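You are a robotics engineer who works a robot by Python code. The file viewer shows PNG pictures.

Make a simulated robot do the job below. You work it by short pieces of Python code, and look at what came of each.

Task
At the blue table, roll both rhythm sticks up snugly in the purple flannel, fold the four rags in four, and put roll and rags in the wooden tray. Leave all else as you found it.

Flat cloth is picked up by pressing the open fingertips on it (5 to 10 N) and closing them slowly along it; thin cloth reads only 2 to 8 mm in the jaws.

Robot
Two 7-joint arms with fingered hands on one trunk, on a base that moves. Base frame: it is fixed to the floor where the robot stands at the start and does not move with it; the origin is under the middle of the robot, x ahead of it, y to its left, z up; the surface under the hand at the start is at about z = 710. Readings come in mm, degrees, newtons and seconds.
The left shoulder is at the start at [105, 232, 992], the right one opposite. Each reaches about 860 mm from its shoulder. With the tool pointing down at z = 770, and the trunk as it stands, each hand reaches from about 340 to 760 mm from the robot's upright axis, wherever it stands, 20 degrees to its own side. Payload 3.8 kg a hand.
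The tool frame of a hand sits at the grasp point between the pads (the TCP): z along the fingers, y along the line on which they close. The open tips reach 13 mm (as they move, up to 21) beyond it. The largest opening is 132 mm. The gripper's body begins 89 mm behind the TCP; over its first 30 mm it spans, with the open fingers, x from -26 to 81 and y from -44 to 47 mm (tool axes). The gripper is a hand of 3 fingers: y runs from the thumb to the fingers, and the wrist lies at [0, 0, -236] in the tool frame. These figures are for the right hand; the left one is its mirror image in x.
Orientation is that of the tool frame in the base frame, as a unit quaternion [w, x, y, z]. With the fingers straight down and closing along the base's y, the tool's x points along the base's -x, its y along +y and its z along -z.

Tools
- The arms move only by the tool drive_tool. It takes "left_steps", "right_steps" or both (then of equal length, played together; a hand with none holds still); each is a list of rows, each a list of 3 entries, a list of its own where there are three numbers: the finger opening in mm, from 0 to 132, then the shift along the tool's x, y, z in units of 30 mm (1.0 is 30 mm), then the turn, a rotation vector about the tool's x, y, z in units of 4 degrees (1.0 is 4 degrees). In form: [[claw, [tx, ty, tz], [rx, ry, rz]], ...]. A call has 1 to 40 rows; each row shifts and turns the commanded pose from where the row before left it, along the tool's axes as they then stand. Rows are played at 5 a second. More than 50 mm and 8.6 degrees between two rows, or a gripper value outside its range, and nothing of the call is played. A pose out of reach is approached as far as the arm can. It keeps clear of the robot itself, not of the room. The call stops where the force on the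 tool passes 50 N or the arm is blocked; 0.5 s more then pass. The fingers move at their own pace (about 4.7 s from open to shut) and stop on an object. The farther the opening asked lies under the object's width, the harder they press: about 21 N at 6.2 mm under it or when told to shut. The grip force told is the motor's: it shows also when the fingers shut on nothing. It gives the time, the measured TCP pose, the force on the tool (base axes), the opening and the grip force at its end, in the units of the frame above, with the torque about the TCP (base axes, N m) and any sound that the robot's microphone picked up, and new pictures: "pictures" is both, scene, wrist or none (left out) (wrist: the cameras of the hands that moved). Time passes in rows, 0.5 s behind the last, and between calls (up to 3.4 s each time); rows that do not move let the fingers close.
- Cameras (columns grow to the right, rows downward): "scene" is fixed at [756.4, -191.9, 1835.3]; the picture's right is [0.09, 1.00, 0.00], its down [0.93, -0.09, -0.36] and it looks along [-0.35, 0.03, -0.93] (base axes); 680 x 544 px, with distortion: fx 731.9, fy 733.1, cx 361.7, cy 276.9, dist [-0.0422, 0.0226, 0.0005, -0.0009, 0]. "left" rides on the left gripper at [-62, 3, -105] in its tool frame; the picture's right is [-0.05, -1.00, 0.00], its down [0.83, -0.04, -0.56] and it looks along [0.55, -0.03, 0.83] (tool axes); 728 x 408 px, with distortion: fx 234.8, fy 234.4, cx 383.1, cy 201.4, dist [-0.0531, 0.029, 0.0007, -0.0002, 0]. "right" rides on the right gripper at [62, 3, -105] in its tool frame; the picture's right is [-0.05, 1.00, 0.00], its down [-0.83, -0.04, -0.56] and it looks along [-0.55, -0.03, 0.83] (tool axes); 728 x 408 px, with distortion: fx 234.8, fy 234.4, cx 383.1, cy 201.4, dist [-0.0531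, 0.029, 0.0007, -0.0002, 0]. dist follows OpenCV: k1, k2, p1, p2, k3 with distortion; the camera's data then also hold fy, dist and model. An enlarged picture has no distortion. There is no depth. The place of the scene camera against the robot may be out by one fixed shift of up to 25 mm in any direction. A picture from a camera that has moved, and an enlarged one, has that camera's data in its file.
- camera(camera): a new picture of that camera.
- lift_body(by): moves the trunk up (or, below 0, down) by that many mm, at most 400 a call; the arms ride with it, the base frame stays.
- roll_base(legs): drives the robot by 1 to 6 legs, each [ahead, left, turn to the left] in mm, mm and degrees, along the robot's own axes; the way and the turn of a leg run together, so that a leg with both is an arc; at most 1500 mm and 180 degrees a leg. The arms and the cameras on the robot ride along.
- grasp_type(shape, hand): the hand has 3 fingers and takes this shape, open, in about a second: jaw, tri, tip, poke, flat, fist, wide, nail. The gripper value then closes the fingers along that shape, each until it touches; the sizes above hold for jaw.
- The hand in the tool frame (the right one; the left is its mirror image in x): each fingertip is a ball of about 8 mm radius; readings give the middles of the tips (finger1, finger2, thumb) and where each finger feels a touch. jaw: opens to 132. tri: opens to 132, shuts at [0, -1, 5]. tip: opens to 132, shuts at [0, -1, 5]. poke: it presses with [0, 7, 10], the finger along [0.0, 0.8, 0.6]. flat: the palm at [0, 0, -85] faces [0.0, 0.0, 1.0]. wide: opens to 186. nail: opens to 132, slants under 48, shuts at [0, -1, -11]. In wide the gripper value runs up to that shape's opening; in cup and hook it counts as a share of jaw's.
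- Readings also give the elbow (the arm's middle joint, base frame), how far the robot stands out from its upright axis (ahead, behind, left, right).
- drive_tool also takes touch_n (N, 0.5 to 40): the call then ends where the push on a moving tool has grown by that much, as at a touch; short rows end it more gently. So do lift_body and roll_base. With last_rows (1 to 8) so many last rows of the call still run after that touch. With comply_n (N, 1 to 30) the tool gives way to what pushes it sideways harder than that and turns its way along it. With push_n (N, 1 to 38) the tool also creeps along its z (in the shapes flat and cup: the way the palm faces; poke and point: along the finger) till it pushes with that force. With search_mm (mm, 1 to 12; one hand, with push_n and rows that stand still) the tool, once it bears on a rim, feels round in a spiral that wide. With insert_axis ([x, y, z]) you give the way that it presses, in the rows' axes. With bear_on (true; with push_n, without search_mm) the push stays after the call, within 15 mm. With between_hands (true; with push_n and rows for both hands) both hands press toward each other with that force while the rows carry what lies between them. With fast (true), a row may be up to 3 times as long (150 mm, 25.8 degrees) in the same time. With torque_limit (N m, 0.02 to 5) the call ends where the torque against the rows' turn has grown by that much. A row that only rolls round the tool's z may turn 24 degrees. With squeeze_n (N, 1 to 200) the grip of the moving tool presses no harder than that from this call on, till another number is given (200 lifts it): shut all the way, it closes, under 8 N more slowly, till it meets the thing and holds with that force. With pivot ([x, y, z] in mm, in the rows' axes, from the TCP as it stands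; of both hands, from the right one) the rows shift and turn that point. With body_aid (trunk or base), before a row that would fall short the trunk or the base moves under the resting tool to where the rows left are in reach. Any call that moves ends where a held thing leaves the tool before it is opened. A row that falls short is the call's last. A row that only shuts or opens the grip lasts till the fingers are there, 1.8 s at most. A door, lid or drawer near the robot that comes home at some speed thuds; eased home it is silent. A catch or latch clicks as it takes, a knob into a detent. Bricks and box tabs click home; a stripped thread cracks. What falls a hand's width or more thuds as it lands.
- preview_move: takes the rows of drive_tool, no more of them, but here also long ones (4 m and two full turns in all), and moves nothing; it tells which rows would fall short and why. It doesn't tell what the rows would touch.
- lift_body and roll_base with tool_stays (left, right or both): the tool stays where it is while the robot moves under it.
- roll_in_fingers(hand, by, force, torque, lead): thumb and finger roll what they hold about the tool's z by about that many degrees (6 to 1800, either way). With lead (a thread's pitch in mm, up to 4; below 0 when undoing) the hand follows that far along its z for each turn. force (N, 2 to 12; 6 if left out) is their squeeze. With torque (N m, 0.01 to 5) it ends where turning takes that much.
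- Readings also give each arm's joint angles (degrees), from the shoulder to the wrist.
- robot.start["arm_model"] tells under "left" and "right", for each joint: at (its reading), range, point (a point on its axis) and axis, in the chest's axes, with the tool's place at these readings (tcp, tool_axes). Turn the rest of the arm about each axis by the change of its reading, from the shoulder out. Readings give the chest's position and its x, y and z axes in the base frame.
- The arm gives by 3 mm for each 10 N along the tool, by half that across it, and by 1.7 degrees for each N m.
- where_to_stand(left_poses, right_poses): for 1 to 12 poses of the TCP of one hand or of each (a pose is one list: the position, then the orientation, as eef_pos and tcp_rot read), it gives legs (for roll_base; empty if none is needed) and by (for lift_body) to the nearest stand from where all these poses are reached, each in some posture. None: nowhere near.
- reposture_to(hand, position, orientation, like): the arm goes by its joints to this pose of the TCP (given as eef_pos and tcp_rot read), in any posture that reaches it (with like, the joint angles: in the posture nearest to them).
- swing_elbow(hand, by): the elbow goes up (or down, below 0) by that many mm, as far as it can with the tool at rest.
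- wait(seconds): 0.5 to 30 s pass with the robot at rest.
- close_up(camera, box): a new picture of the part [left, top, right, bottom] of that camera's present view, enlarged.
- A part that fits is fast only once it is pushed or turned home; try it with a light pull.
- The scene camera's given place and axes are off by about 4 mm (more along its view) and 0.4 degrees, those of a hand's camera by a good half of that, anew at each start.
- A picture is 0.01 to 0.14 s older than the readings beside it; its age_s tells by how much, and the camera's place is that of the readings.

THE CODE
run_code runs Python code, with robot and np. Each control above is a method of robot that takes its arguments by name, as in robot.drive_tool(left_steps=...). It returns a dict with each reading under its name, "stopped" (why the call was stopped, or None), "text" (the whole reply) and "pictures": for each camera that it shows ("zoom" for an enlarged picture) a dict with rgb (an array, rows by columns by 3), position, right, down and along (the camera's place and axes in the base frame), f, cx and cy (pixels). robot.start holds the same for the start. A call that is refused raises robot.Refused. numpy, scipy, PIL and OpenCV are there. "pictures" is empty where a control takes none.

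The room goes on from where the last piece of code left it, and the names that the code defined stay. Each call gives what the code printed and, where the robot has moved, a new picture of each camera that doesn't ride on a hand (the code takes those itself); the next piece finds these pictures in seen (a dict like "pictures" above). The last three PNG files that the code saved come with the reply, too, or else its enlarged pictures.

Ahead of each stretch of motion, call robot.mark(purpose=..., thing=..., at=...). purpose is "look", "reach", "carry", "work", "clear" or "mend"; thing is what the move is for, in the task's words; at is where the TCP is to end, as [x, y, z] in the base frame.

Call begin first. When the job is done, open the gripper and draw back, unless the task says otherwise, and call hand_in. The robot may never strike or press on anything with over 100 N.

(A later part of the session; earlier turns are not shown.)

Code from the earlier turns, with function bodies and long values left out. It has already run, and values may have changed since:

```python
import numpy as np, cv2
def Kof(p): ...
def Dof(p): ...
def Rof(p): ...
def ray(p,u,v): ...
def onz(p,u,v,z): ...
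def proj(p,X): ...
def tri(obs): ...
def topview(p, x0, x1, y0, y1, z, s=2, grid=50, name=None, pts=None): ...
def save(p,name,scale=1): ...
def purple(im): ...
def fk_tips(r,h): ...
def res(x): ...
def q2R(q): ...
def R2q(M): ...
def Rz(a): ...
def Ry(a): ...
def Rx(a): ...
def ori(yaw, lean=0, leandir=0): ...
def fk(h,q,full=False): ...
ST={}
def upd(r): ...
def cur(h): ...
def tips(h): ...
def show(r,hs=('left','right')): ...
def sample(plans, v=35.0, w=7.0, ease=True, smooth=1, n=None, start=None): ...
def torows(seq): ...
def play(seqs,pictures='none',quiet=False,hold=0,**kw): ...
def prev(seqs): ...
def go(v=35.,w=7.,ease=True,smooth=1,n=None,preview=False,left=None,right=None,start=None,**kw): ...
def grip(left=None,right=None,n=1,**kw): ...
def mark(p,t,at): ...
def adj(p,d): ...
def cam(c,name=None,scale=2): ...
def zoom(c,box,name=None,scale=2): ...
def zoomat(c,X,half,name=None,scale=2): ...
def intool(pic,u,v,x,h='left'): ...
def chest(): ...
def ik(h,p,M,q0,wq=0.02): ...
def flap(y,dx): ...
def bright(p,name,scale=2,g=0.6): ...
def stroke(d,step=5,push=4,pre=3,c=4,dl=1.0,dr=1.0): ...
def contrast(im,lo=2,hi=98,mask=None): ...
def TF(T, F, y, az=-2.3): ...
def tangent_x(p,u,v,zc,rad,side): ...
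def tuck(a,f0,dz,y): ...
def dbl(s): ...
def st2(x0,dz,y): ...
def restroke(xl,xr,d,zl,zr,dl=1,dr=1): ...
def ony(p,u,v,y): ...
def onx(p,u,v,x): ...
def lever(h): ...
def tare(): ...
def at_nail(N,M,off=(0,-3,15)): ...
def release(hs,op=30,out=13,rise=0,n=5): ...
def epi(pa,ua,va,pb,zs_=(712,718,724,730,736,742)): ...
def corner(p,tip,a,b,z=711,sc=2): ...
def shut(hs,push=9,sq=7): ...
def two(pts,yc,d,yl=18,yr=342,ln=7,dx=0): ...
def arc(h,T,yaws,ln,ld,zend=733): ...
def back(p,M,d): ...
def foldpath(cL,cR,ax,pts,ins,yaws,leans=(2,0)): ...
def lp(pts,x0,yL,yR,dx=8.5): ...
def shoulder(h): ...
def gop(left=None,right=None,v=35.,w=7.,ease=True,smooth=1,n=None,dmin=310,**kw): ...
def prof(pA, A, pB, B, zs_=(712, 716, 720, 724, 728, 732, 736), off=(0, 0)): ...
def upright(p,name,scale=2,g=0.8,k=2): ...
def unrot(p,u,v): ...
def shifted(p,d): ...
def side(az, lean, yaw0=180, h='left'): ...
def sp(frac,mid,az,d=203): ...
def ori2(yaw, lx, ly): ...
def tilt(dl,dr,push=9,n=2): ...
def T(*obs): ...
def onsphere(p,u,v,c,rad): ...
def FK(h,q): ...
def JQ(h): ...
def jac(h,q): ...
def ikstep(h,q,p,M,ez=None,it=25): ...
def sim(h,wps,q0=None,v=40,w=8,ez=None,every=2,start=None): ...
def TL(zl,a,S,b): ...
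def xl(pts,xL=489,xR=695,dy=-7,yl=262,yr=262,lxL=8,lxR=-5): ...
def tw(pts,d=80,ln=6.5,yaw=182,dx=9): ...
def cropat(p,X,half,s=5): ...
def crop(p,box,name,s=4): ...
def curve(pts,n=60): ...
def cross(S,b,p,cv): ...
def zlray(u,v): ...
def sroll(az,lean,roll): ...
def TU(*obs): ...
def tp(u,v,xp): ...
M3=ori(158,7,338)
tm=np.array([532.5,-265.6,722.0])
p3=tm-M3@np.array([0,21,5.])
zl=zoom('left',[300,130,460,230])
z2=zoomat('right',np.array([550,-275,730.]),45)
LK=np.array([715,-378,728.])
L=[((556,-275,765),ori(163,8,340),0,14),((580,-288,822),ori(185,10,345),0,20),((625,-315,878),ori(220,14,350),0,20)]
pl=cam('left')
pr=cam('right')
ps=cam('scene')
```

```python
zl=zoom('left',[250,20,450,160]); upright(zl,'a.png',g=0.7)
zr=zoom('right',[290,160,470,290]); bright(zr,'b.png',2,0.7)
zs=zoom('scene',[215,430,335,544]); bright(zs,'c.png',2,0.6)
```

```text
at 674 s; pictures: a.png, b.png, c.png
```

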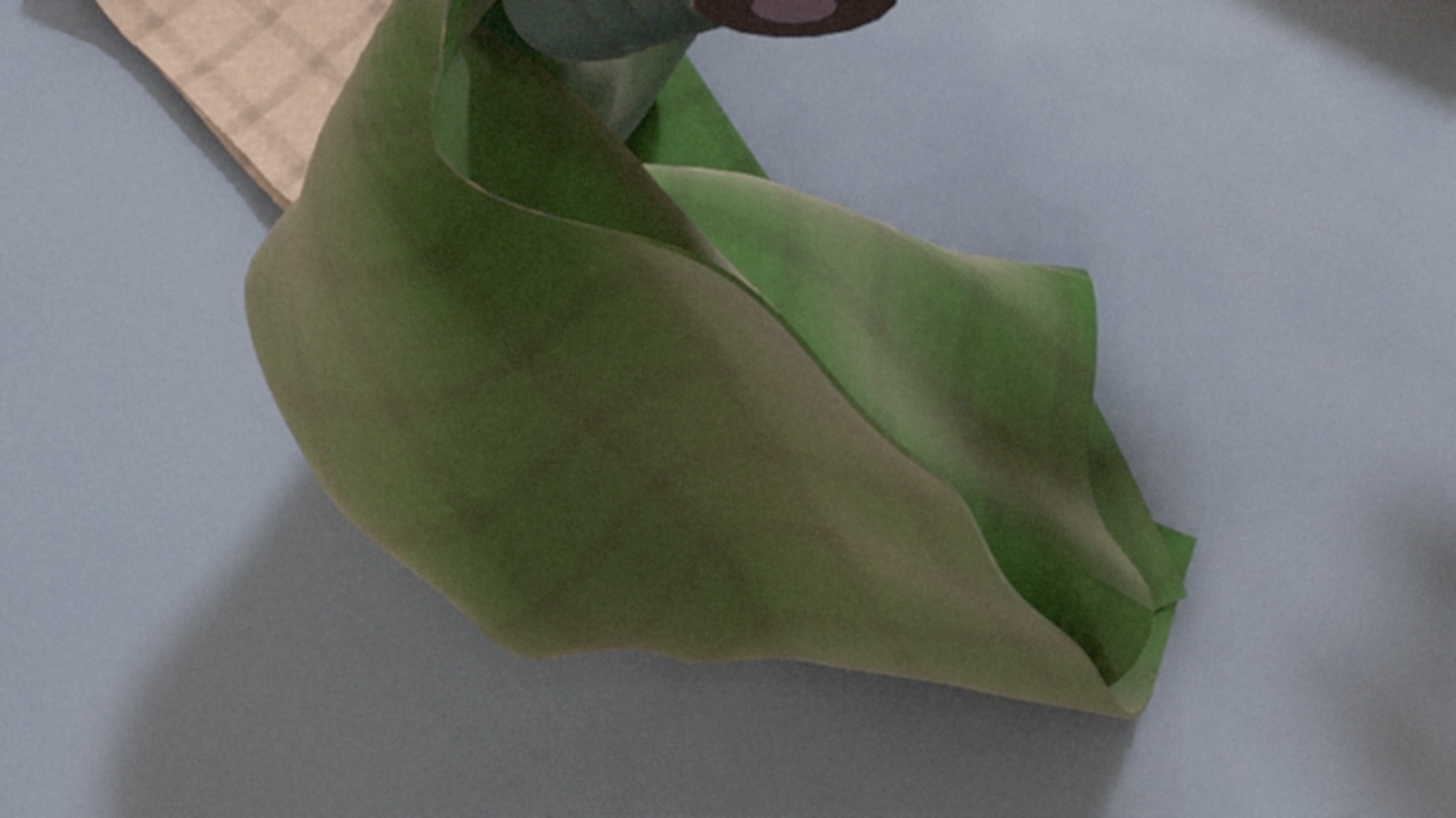

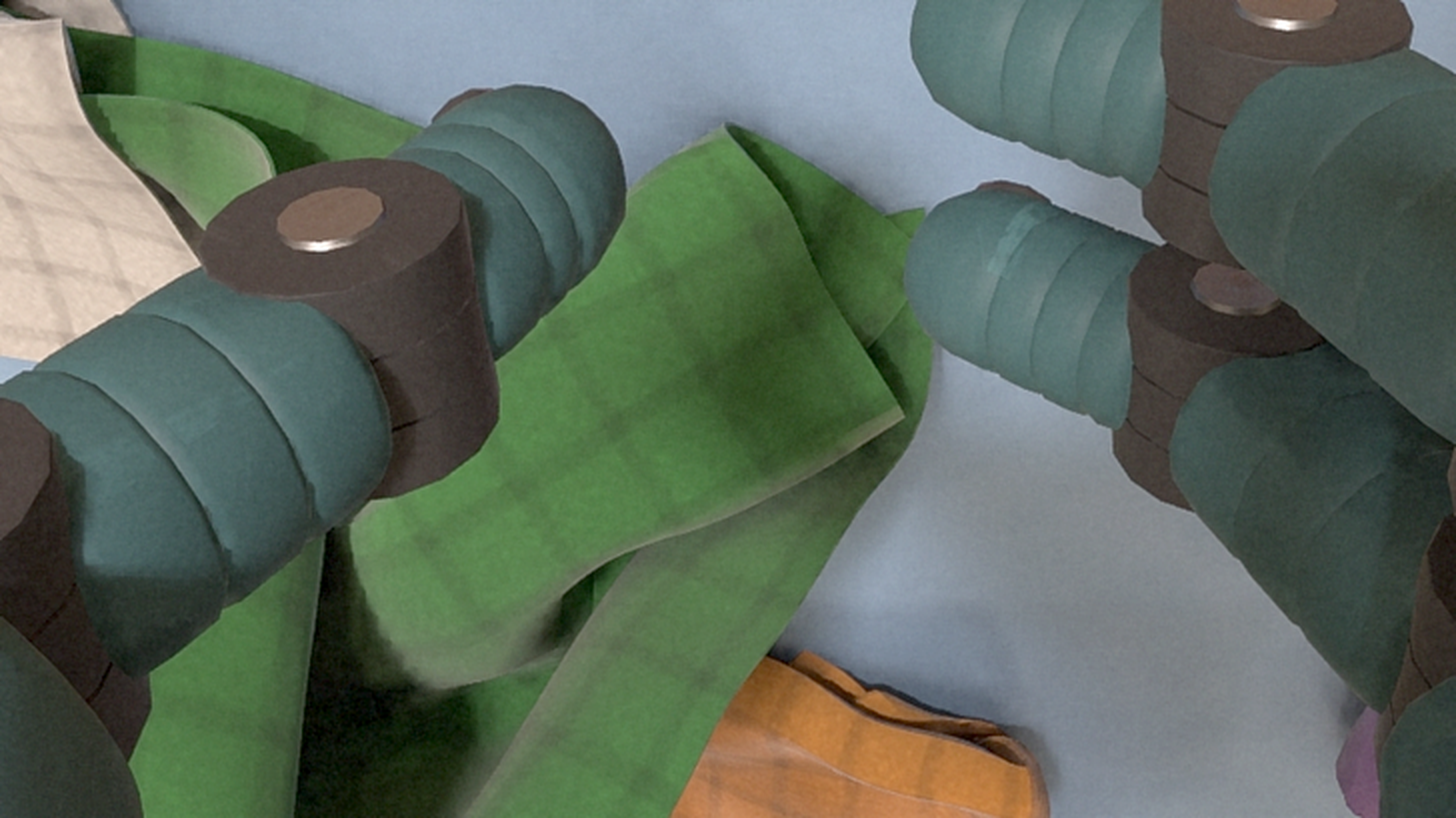

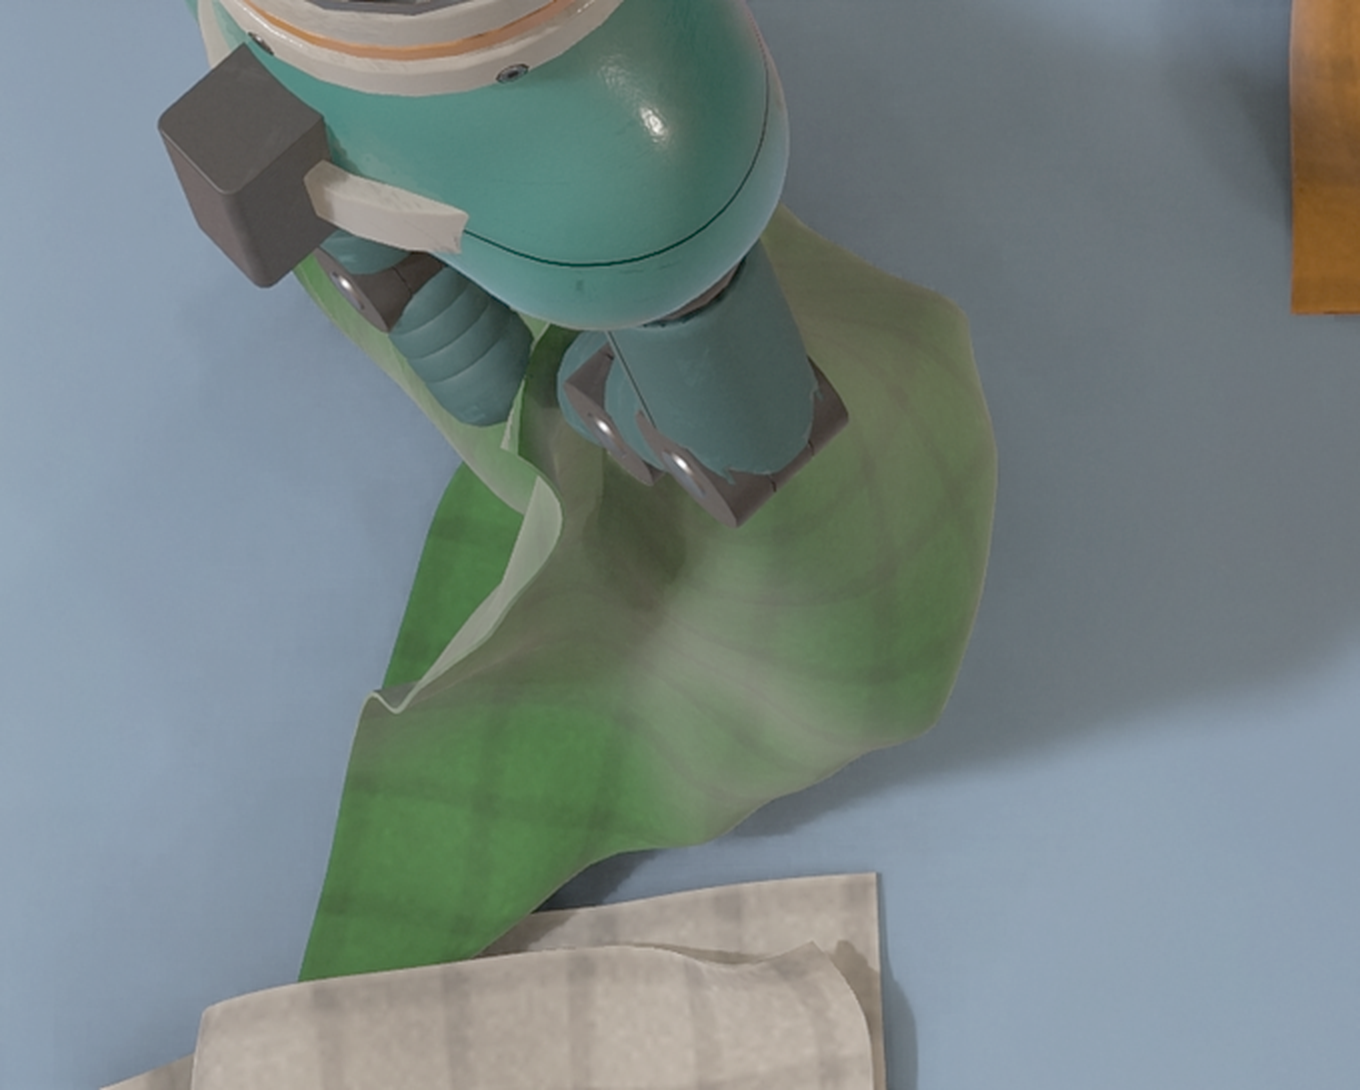

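```python
L=[((665,-325,915),ori(238,17,352),0,18),((697,-345,942),ori(252,20,355),0,12)]
print([round(np.linalg.norm(np.array(l[0])-LK)) for l in L])
sim('left',L,every=3)
mark('work','green rag',[697,-345,942])
r=gop(left=L,v=16,w=6)
pl=cam('left'); upright(pl,'a.png')
pr=cam('right'); bright(pr,'b.png',2,0.8)
zs=zoom('scene',[195,410,345,544]); bright(zs,'c.png',2,0.6)
```

```text
[201, 217]
0 [103  43 -76 113  74 -85 -47] elbow [ 549.   -9. 1126.] margin 30 j 6
3 [105  42 -73 108  75 -86 -37] elbow [ 551.  -17. 1137.] margin 28 j 6
6 [108  39 -72 101  74 -88 -28] elbow [ 555.  -35. 1146.] margin 27 j 6
8 [109  38 -71  98  74 -89 -24] elbow [ 557.  -45. 1150.] margin 26 j 6
t 675.9 stopped: None
  left [ 697.8 -344.8  941.9] yaw -107.1 z [ 0.34 -0.03 -0.94] F [0.3, -0.7, 0.1] gap 0.0 gf 9.2 q [109, 38, -71, 98, 74, -88, -24]
  | left joints allow a turn about the tool's z of: [150.0, -210.0]
  | stops so far: 2
at 677 s; pictures: scene, a.png, b.png, c.png
```

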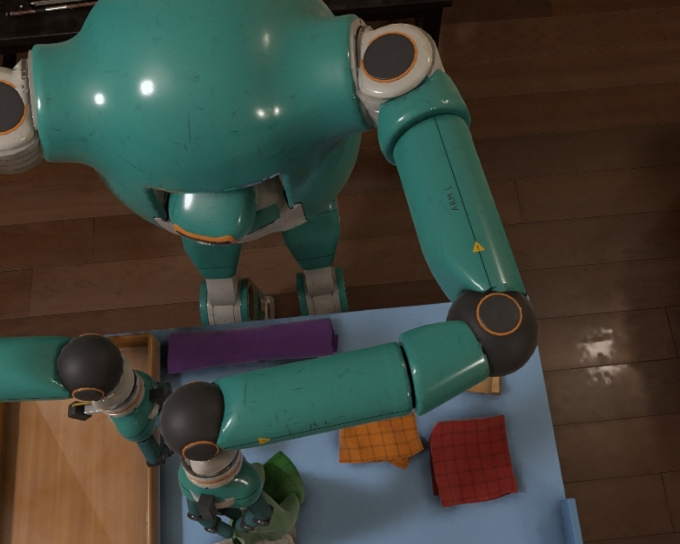

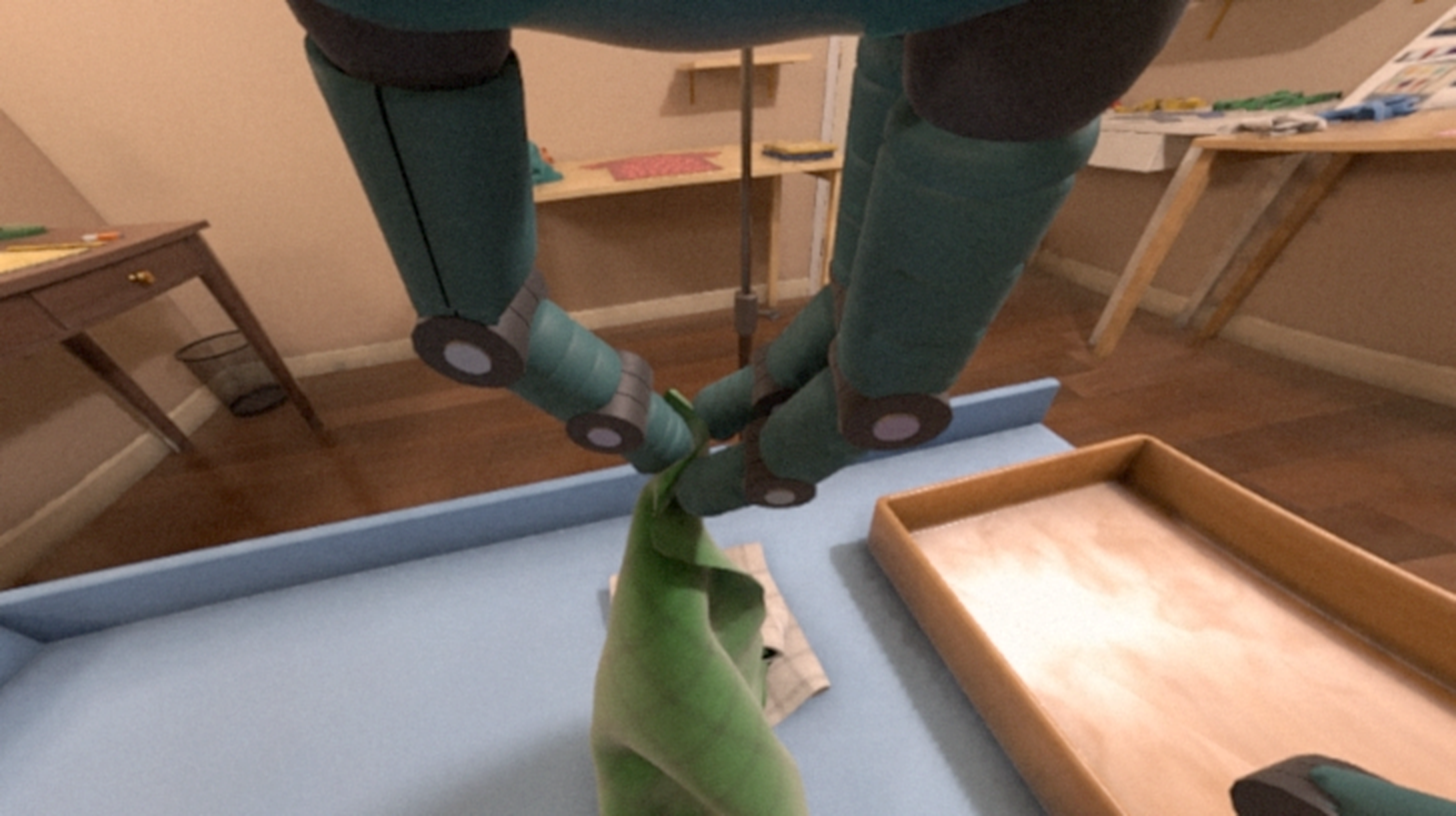

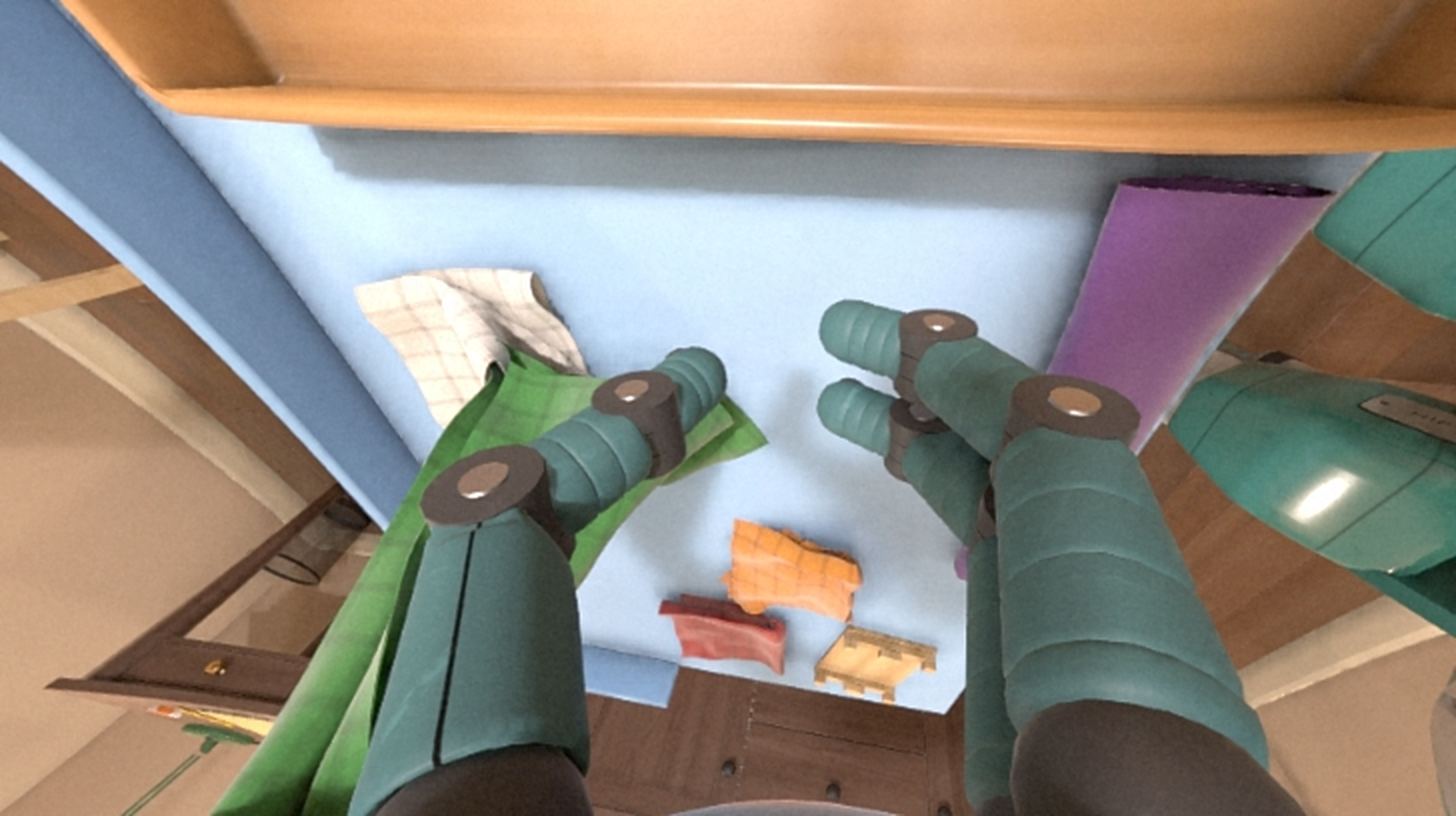

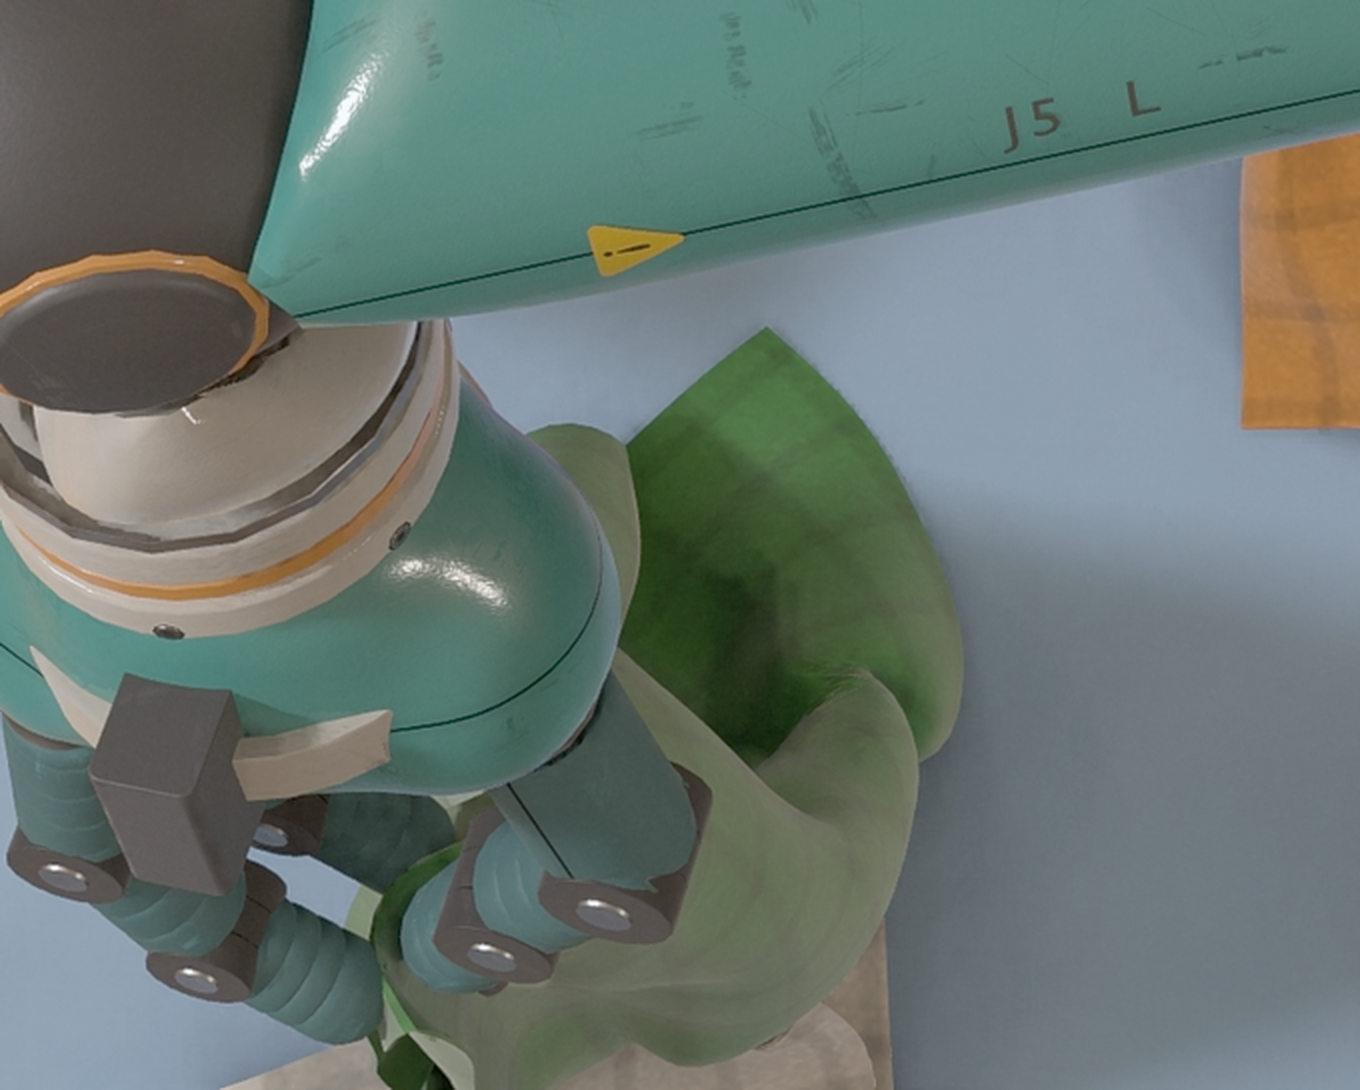

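```python
zr=zoom('right',[210,130,400,270]); bright(zr,'b.png',2,0.7)
zl=zoom('left',[280,0,460,150]); upright(zl,'a.png',g=0.7)
print(T((zs,767,328),(shifted(pr,[-7,8,0]),767,442)))
```

```text
(array([ 586.9, -306.4,  713.2]), [0.9, 0.9])
at 677 s; pictures: b.png, a.png
```

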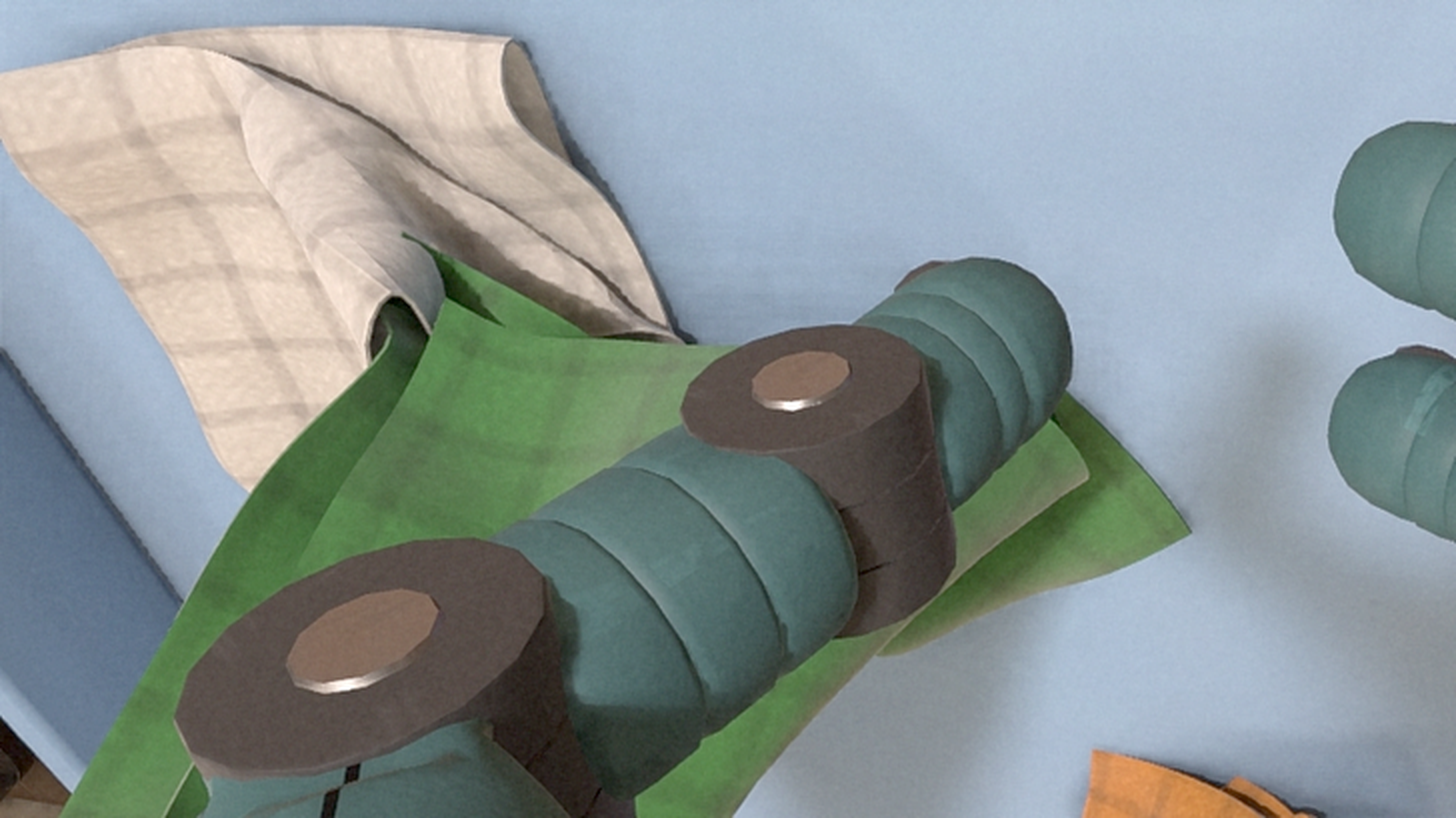

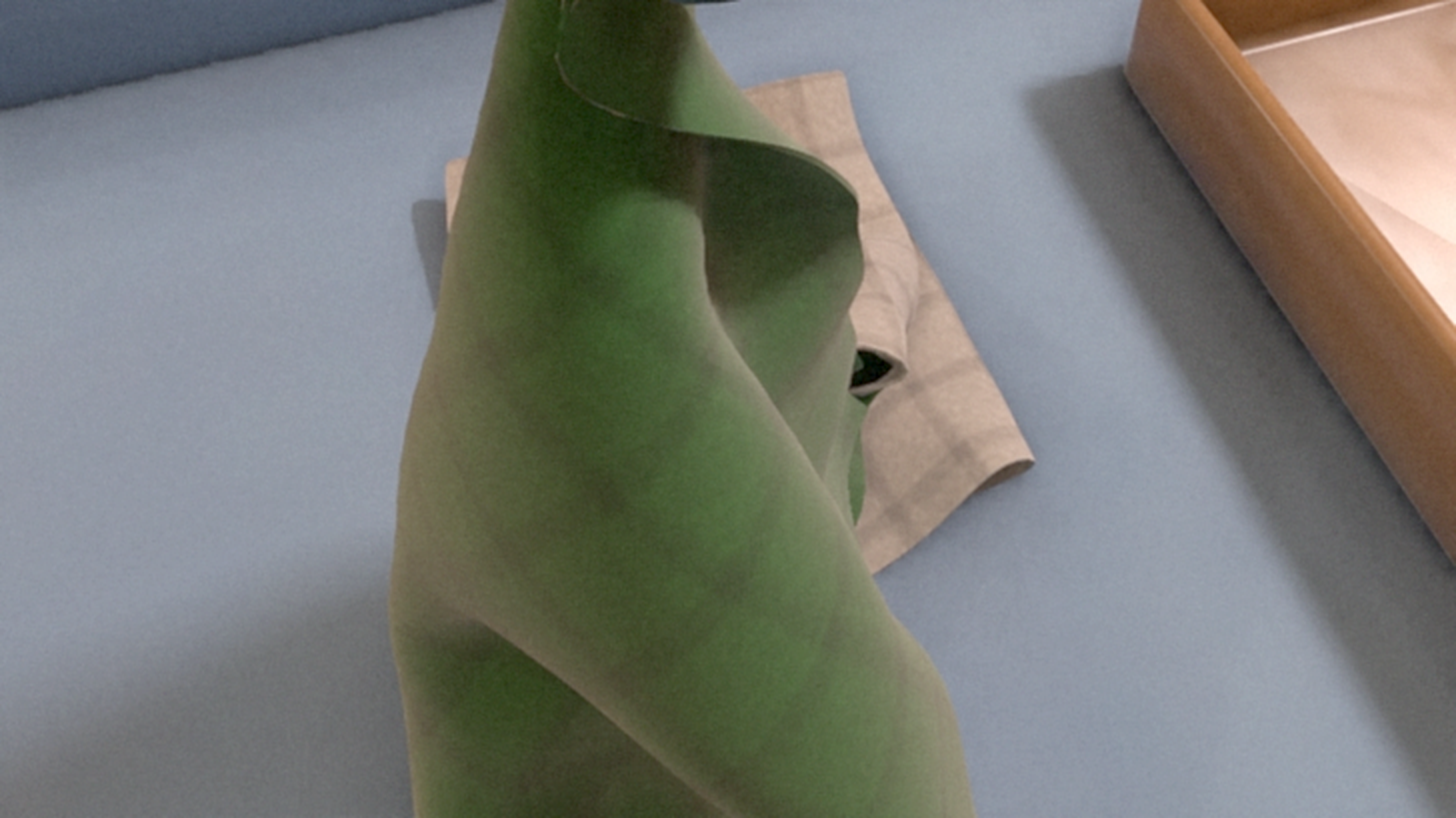

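```python
zrs=shifted(zr,[-7,8,0])
for a in [(868,402),(850,320),(862,470),(858,520)]: print(a,TL(zl,a,zrs,(443,300)))
print('link tip',TL(zl,(868,402),zrs,(403,234)))
print('white fold',TL(zl,(903,370),zrs,(395,295)),TL(zl,(903,370),zrs,(435,320)))
print('fold A',T((zs,570,425),(zrs,1088,477)))
for b in [(300,560),(380,420)]:
    print(b,[ (a,TL(zl,a,zrs,b)) for a in [(858,215),(862,265),(850,320)]])
z4=zoom('left',[330,50,400,110]); upright(z4,'a.png',g=0.7)
z5=zoom('right',[230,160,300,220]); bright(z5,'b.png',2,0.7)
```

```text
(868, 402) (array([ 717.3, -384.3,  751.9]), [0.1, 0.1])
(850, 320) (array([ 727.6, -383.7,  750.8]), [7.3, 7.3])
(862, 470) (array([ 711.7, -381.9,  750.3]), [6.2, 6.2])
(858, 520) (array([ 707.3, -380.4,  750.2]), [10.5, 10.5])
link tip (array([ 726.1, -389.2,  740.1]), [4.2, 4.2])
white fold (array([ 717.5, -391.5,  761. ]), [0.1, 0.1]) (array([ 713.2, -389.1,  763.6]), [3.2, 3.2])
fold A (array([ 602.9, -340.8,  735.4]), [0.1, 0.1])
(300, 560) [((858, 215), (array([ 715.1, -377.6,  812.1]), [7.8, 7.8])), ((862, 265), (array([ 711. , -377.2,  810.7]), [3.8, 3.8])), ((850, 320), (array([ 708.2, -374.7,  808. ]), [0.7, 0.7]))]
(380, 420) [((858, 215), (array([ 724.5, -382.6,  785.4]), [13.0, 13.0])), ((862, 265), (array([ 720.3, -381.9,  783.4]), [8.5, 8.5])), ((850, 320), (array([ 717.7, -378.9,  779.6]), [3.4, 3.4]))]
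at 677 s; pictures: a.png, b.png
```

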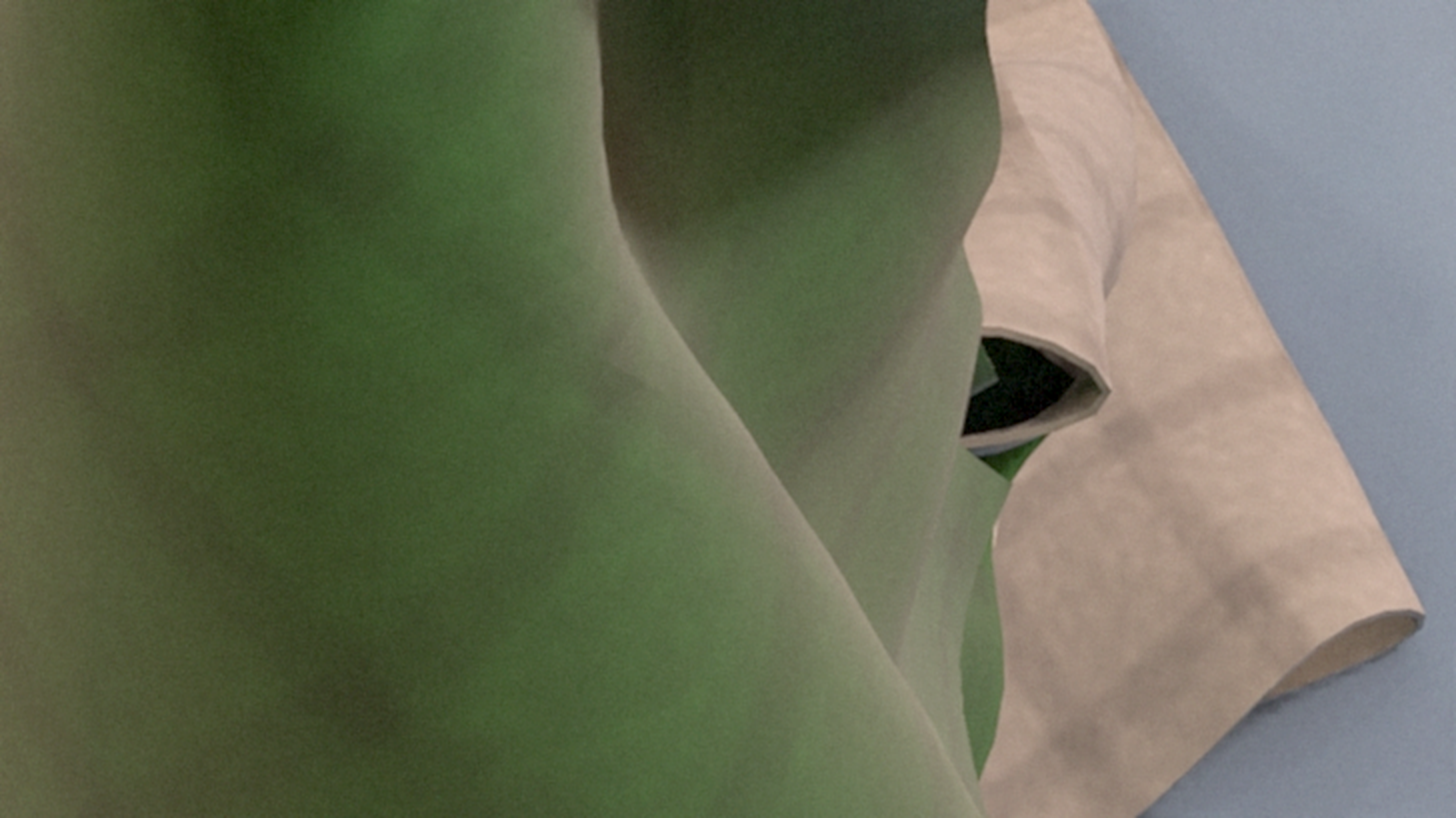

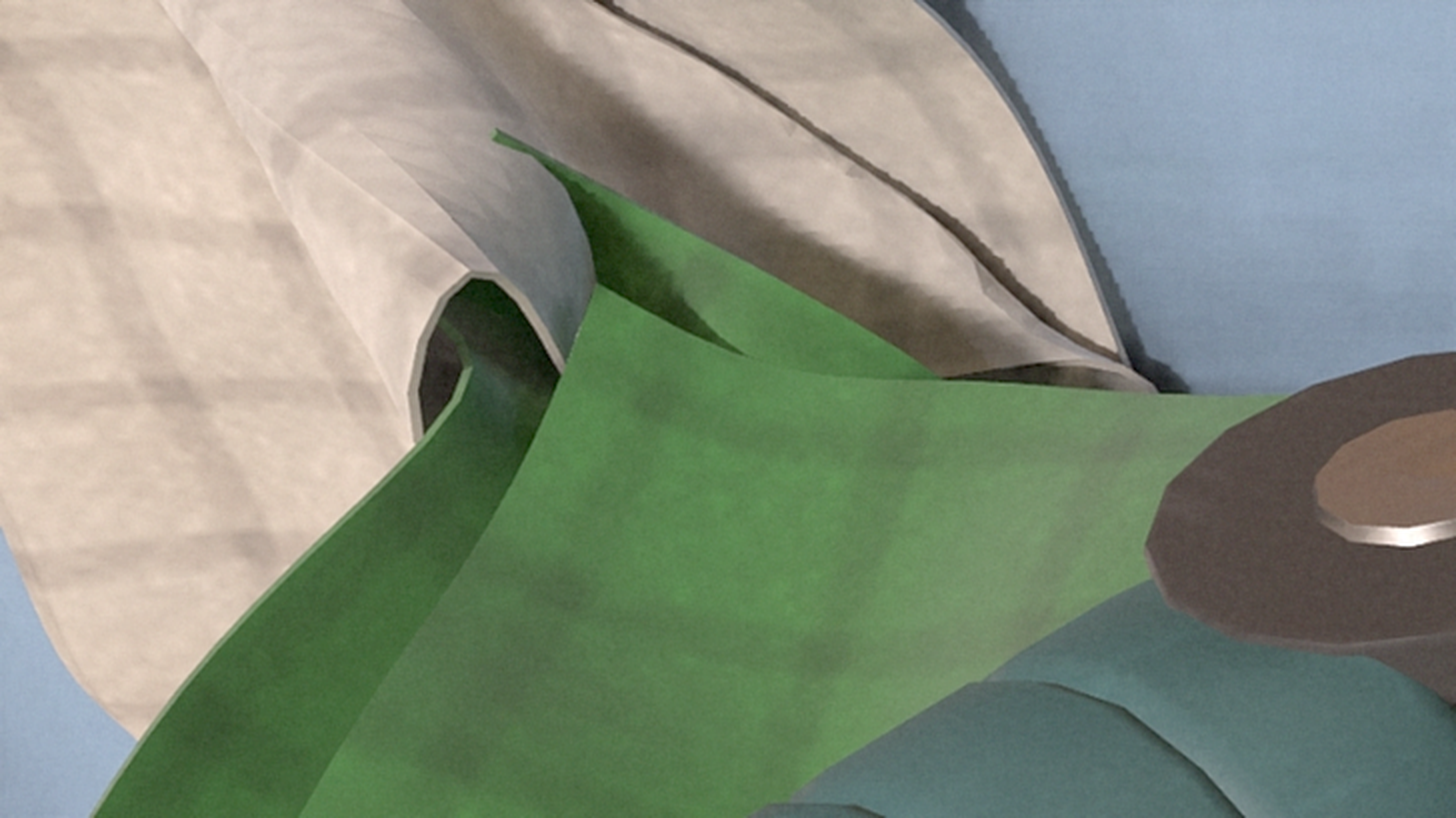

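```python
L=[((678,-338,935),ori(205,18,300),0,12),((655,-332,926),ori(155,20,250),0,12)]
sim('left',L,every=3)
mark('work','green rag',[655,-332,926])
r=gop(left=L,v=16,w=8)
pl=cam('left'); upright(pl,'a.png')
pr=cam('right'); bright(pr,'b.png',2,0.8)
zs=zoom('scene',[195,410,345,544]); bright(zs,'c.png',2,0.6)
```

```text
0 [109  38 -71  98  74 -88 -24] elbow [ 556.  -45. 1151.] margin 26 j 6
3 [106  42 -70 101  77 -82 -44] elbow [ 551.  -18. 1146.] margin 32 j 6
6 [104  46 -68 101  84 -78 -70] elbow [ 545.    3. 1138.] margin 37 j 6
9 [101  47 -66  99  91 -77 -98] elbow [ 541.   13. 1129.] margin 38 j 6
12 [ 100   46  -64   94   98  -79 -125] elbow [ 542.   12. 1119.] margin 35 j 6
14 [  99   45  -64   92  100  -82 -137] elbow [ 543.    7. 1115.] margin 33 j 6
t 680.1 stopped: None
  left [ 653.7 -331.6  926.2] yaw 155.4 z [-0.11 -0.32 -0.94] F [0.9, -0.7, 0.0] gap 0.0 gf 8.7 q [100, 45, -64, 92, 100, -82, -137]
  | left joints allow a turn about the tool's z of: [30.0, -340.0]
  | stops so far: 2
at 681 s; pictures: scene, a.png, b.png, c.png
```

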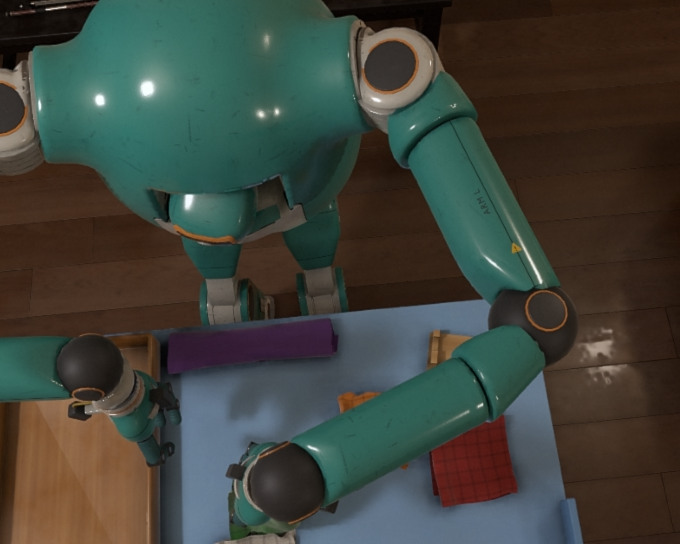

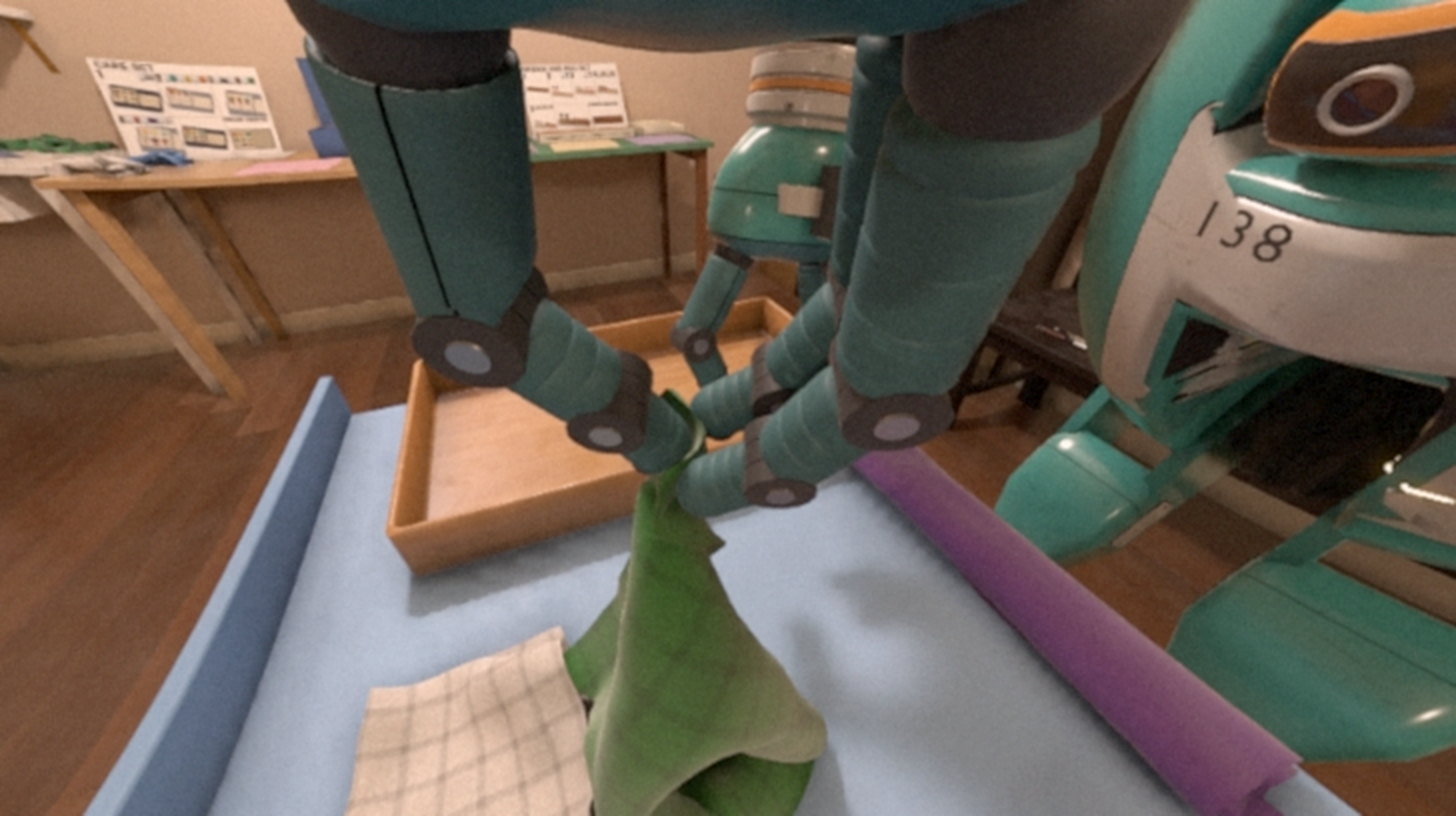

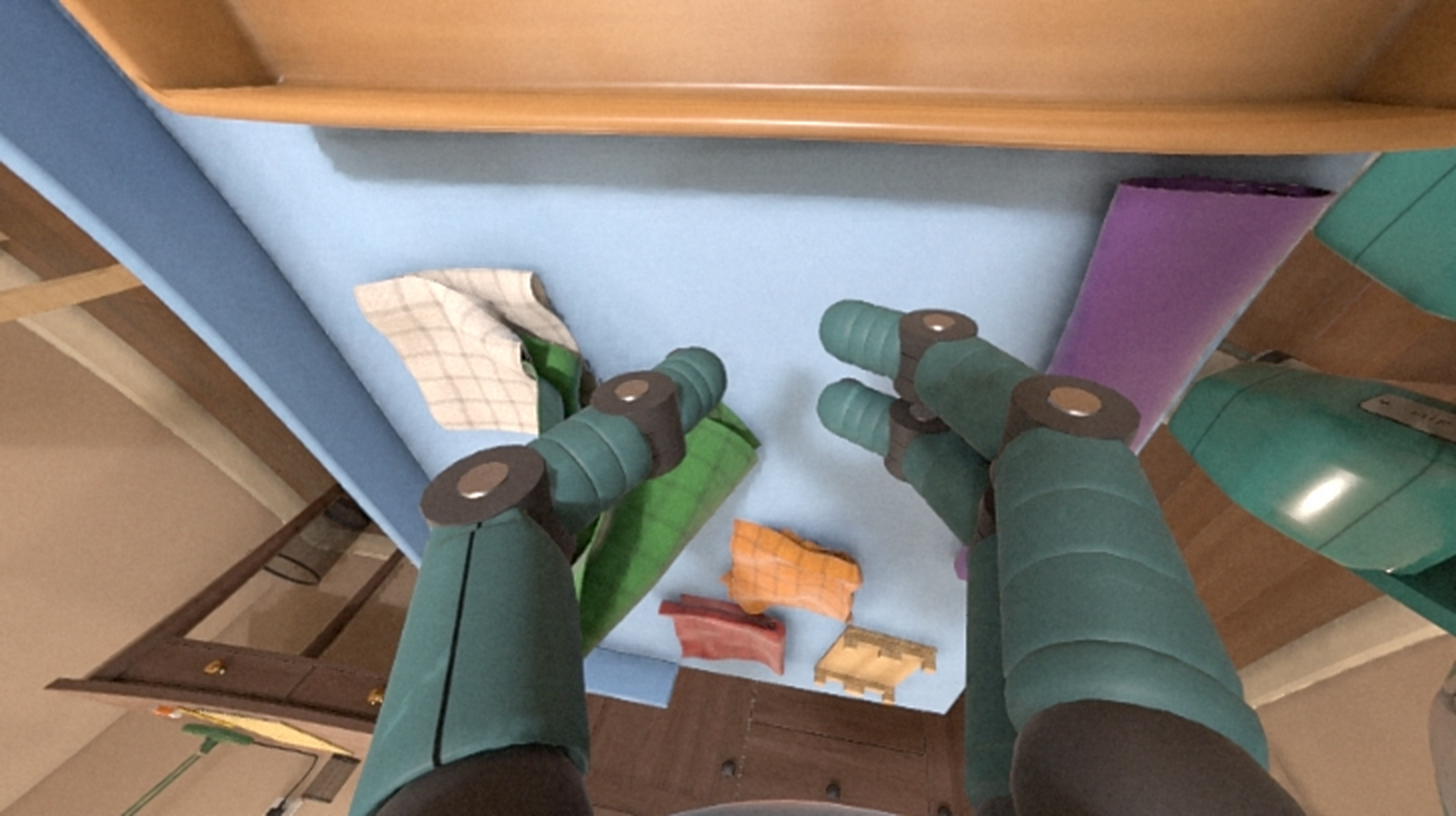

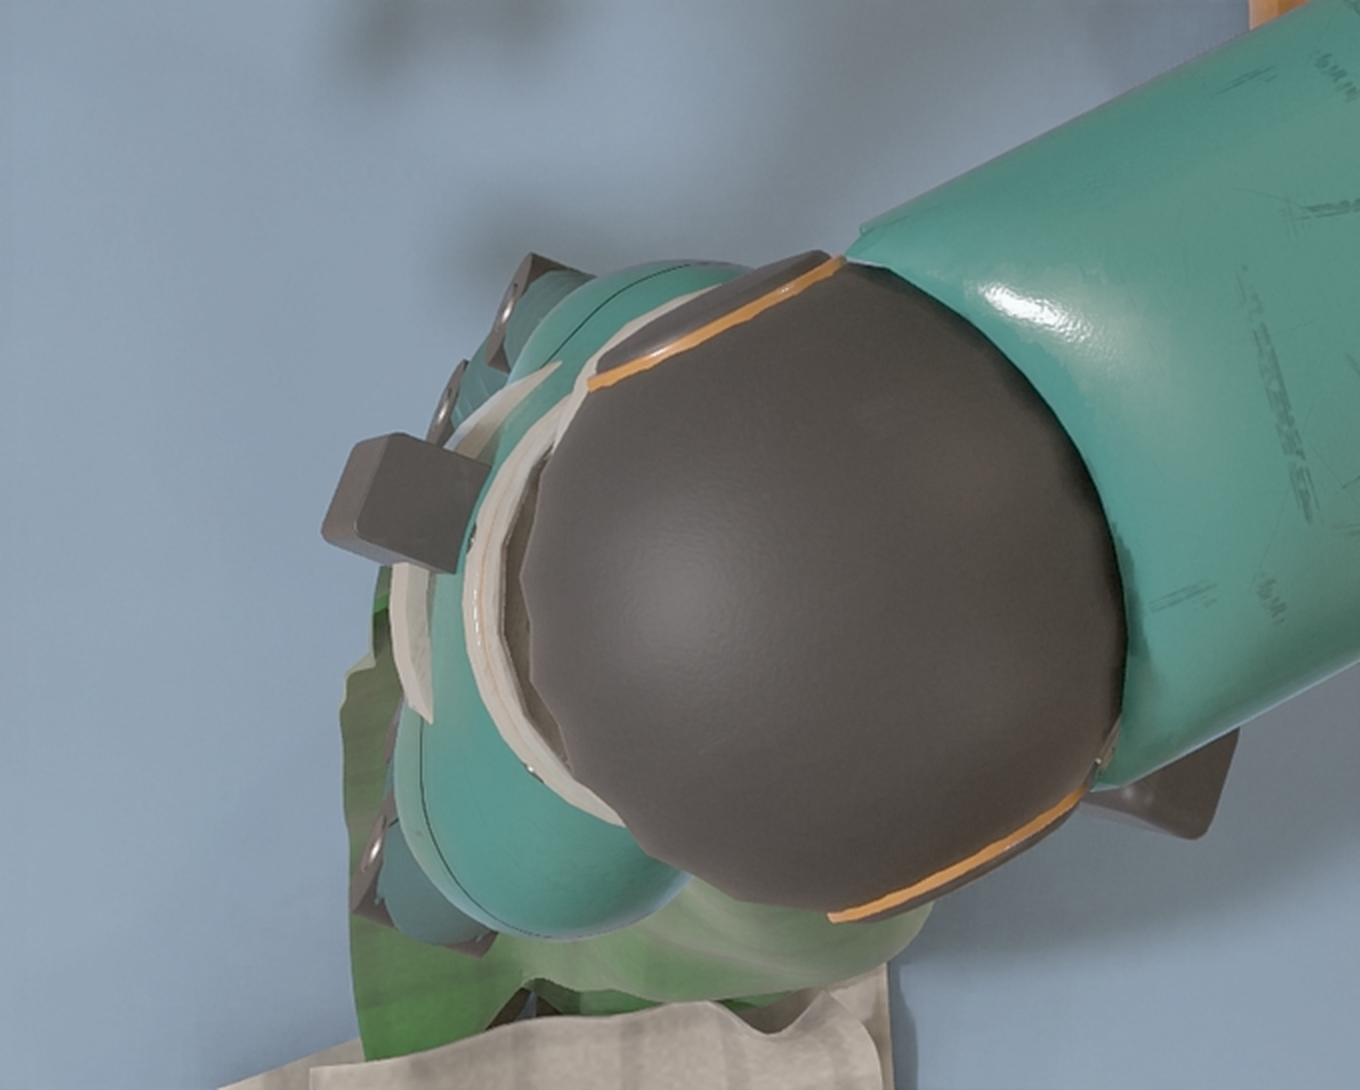

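```python
MRp=side(55,45,h='right'); print(MRp.round(2))
R=[((598,-432,792),MRp,24)]
sim('right',R,every=2)
mark('reach','green rag corner',[598,-432,792])
r=gop(right=R,v=20,w=7)
print(ST['right_elbow'])
pr=cam('right'); upright(pr,'a.png',k=0)
zr=zoom('right',[270,60,490,220]); upright(zr,'b.png',g=0.7)
```

```text
[[-0.41 -0.82  0.41]
 [-0.58  0.57  0.58]
 [-0.71  0.   -0.71]]
0 [  96   65  -82  131 -109   72   89] elbow [ 492. -769. 1129.] margin 12 j 4
2 [  91   69  -80  132 -113   64   94] elbow [ 473. -790. 1117.] margin 12 j 4
4 [  83   73  -78  132 -120   52  103] elbow [ 448. -813. 1100.] margin 11 j 4
6 [  73   74  -74  132 -131   41  115] elbow [ 424. -829. 1075.] margin 12 j 4
8 [  63   73  -69  131 -143   35  126] elbow [ 404. -837. 1048.] margin 13 j 4
t 683.5 stopped: None
  right [ 598.  -431.9  791.5] yaw 145.2 z [ 0.4   0.58 -0.71] F [-0.2, -0.5, 0.3] gap 24.7 gf 0.0 q [63, 73, -69, 130, -143, 35, 125]
  | right joints allow a turn about the tool's z of: [130.0, -320.0]
  | stops so far: 2
[403.0, -836.9, 1048.0]
at 685 s; pictures: scene, a.png, b.png
```

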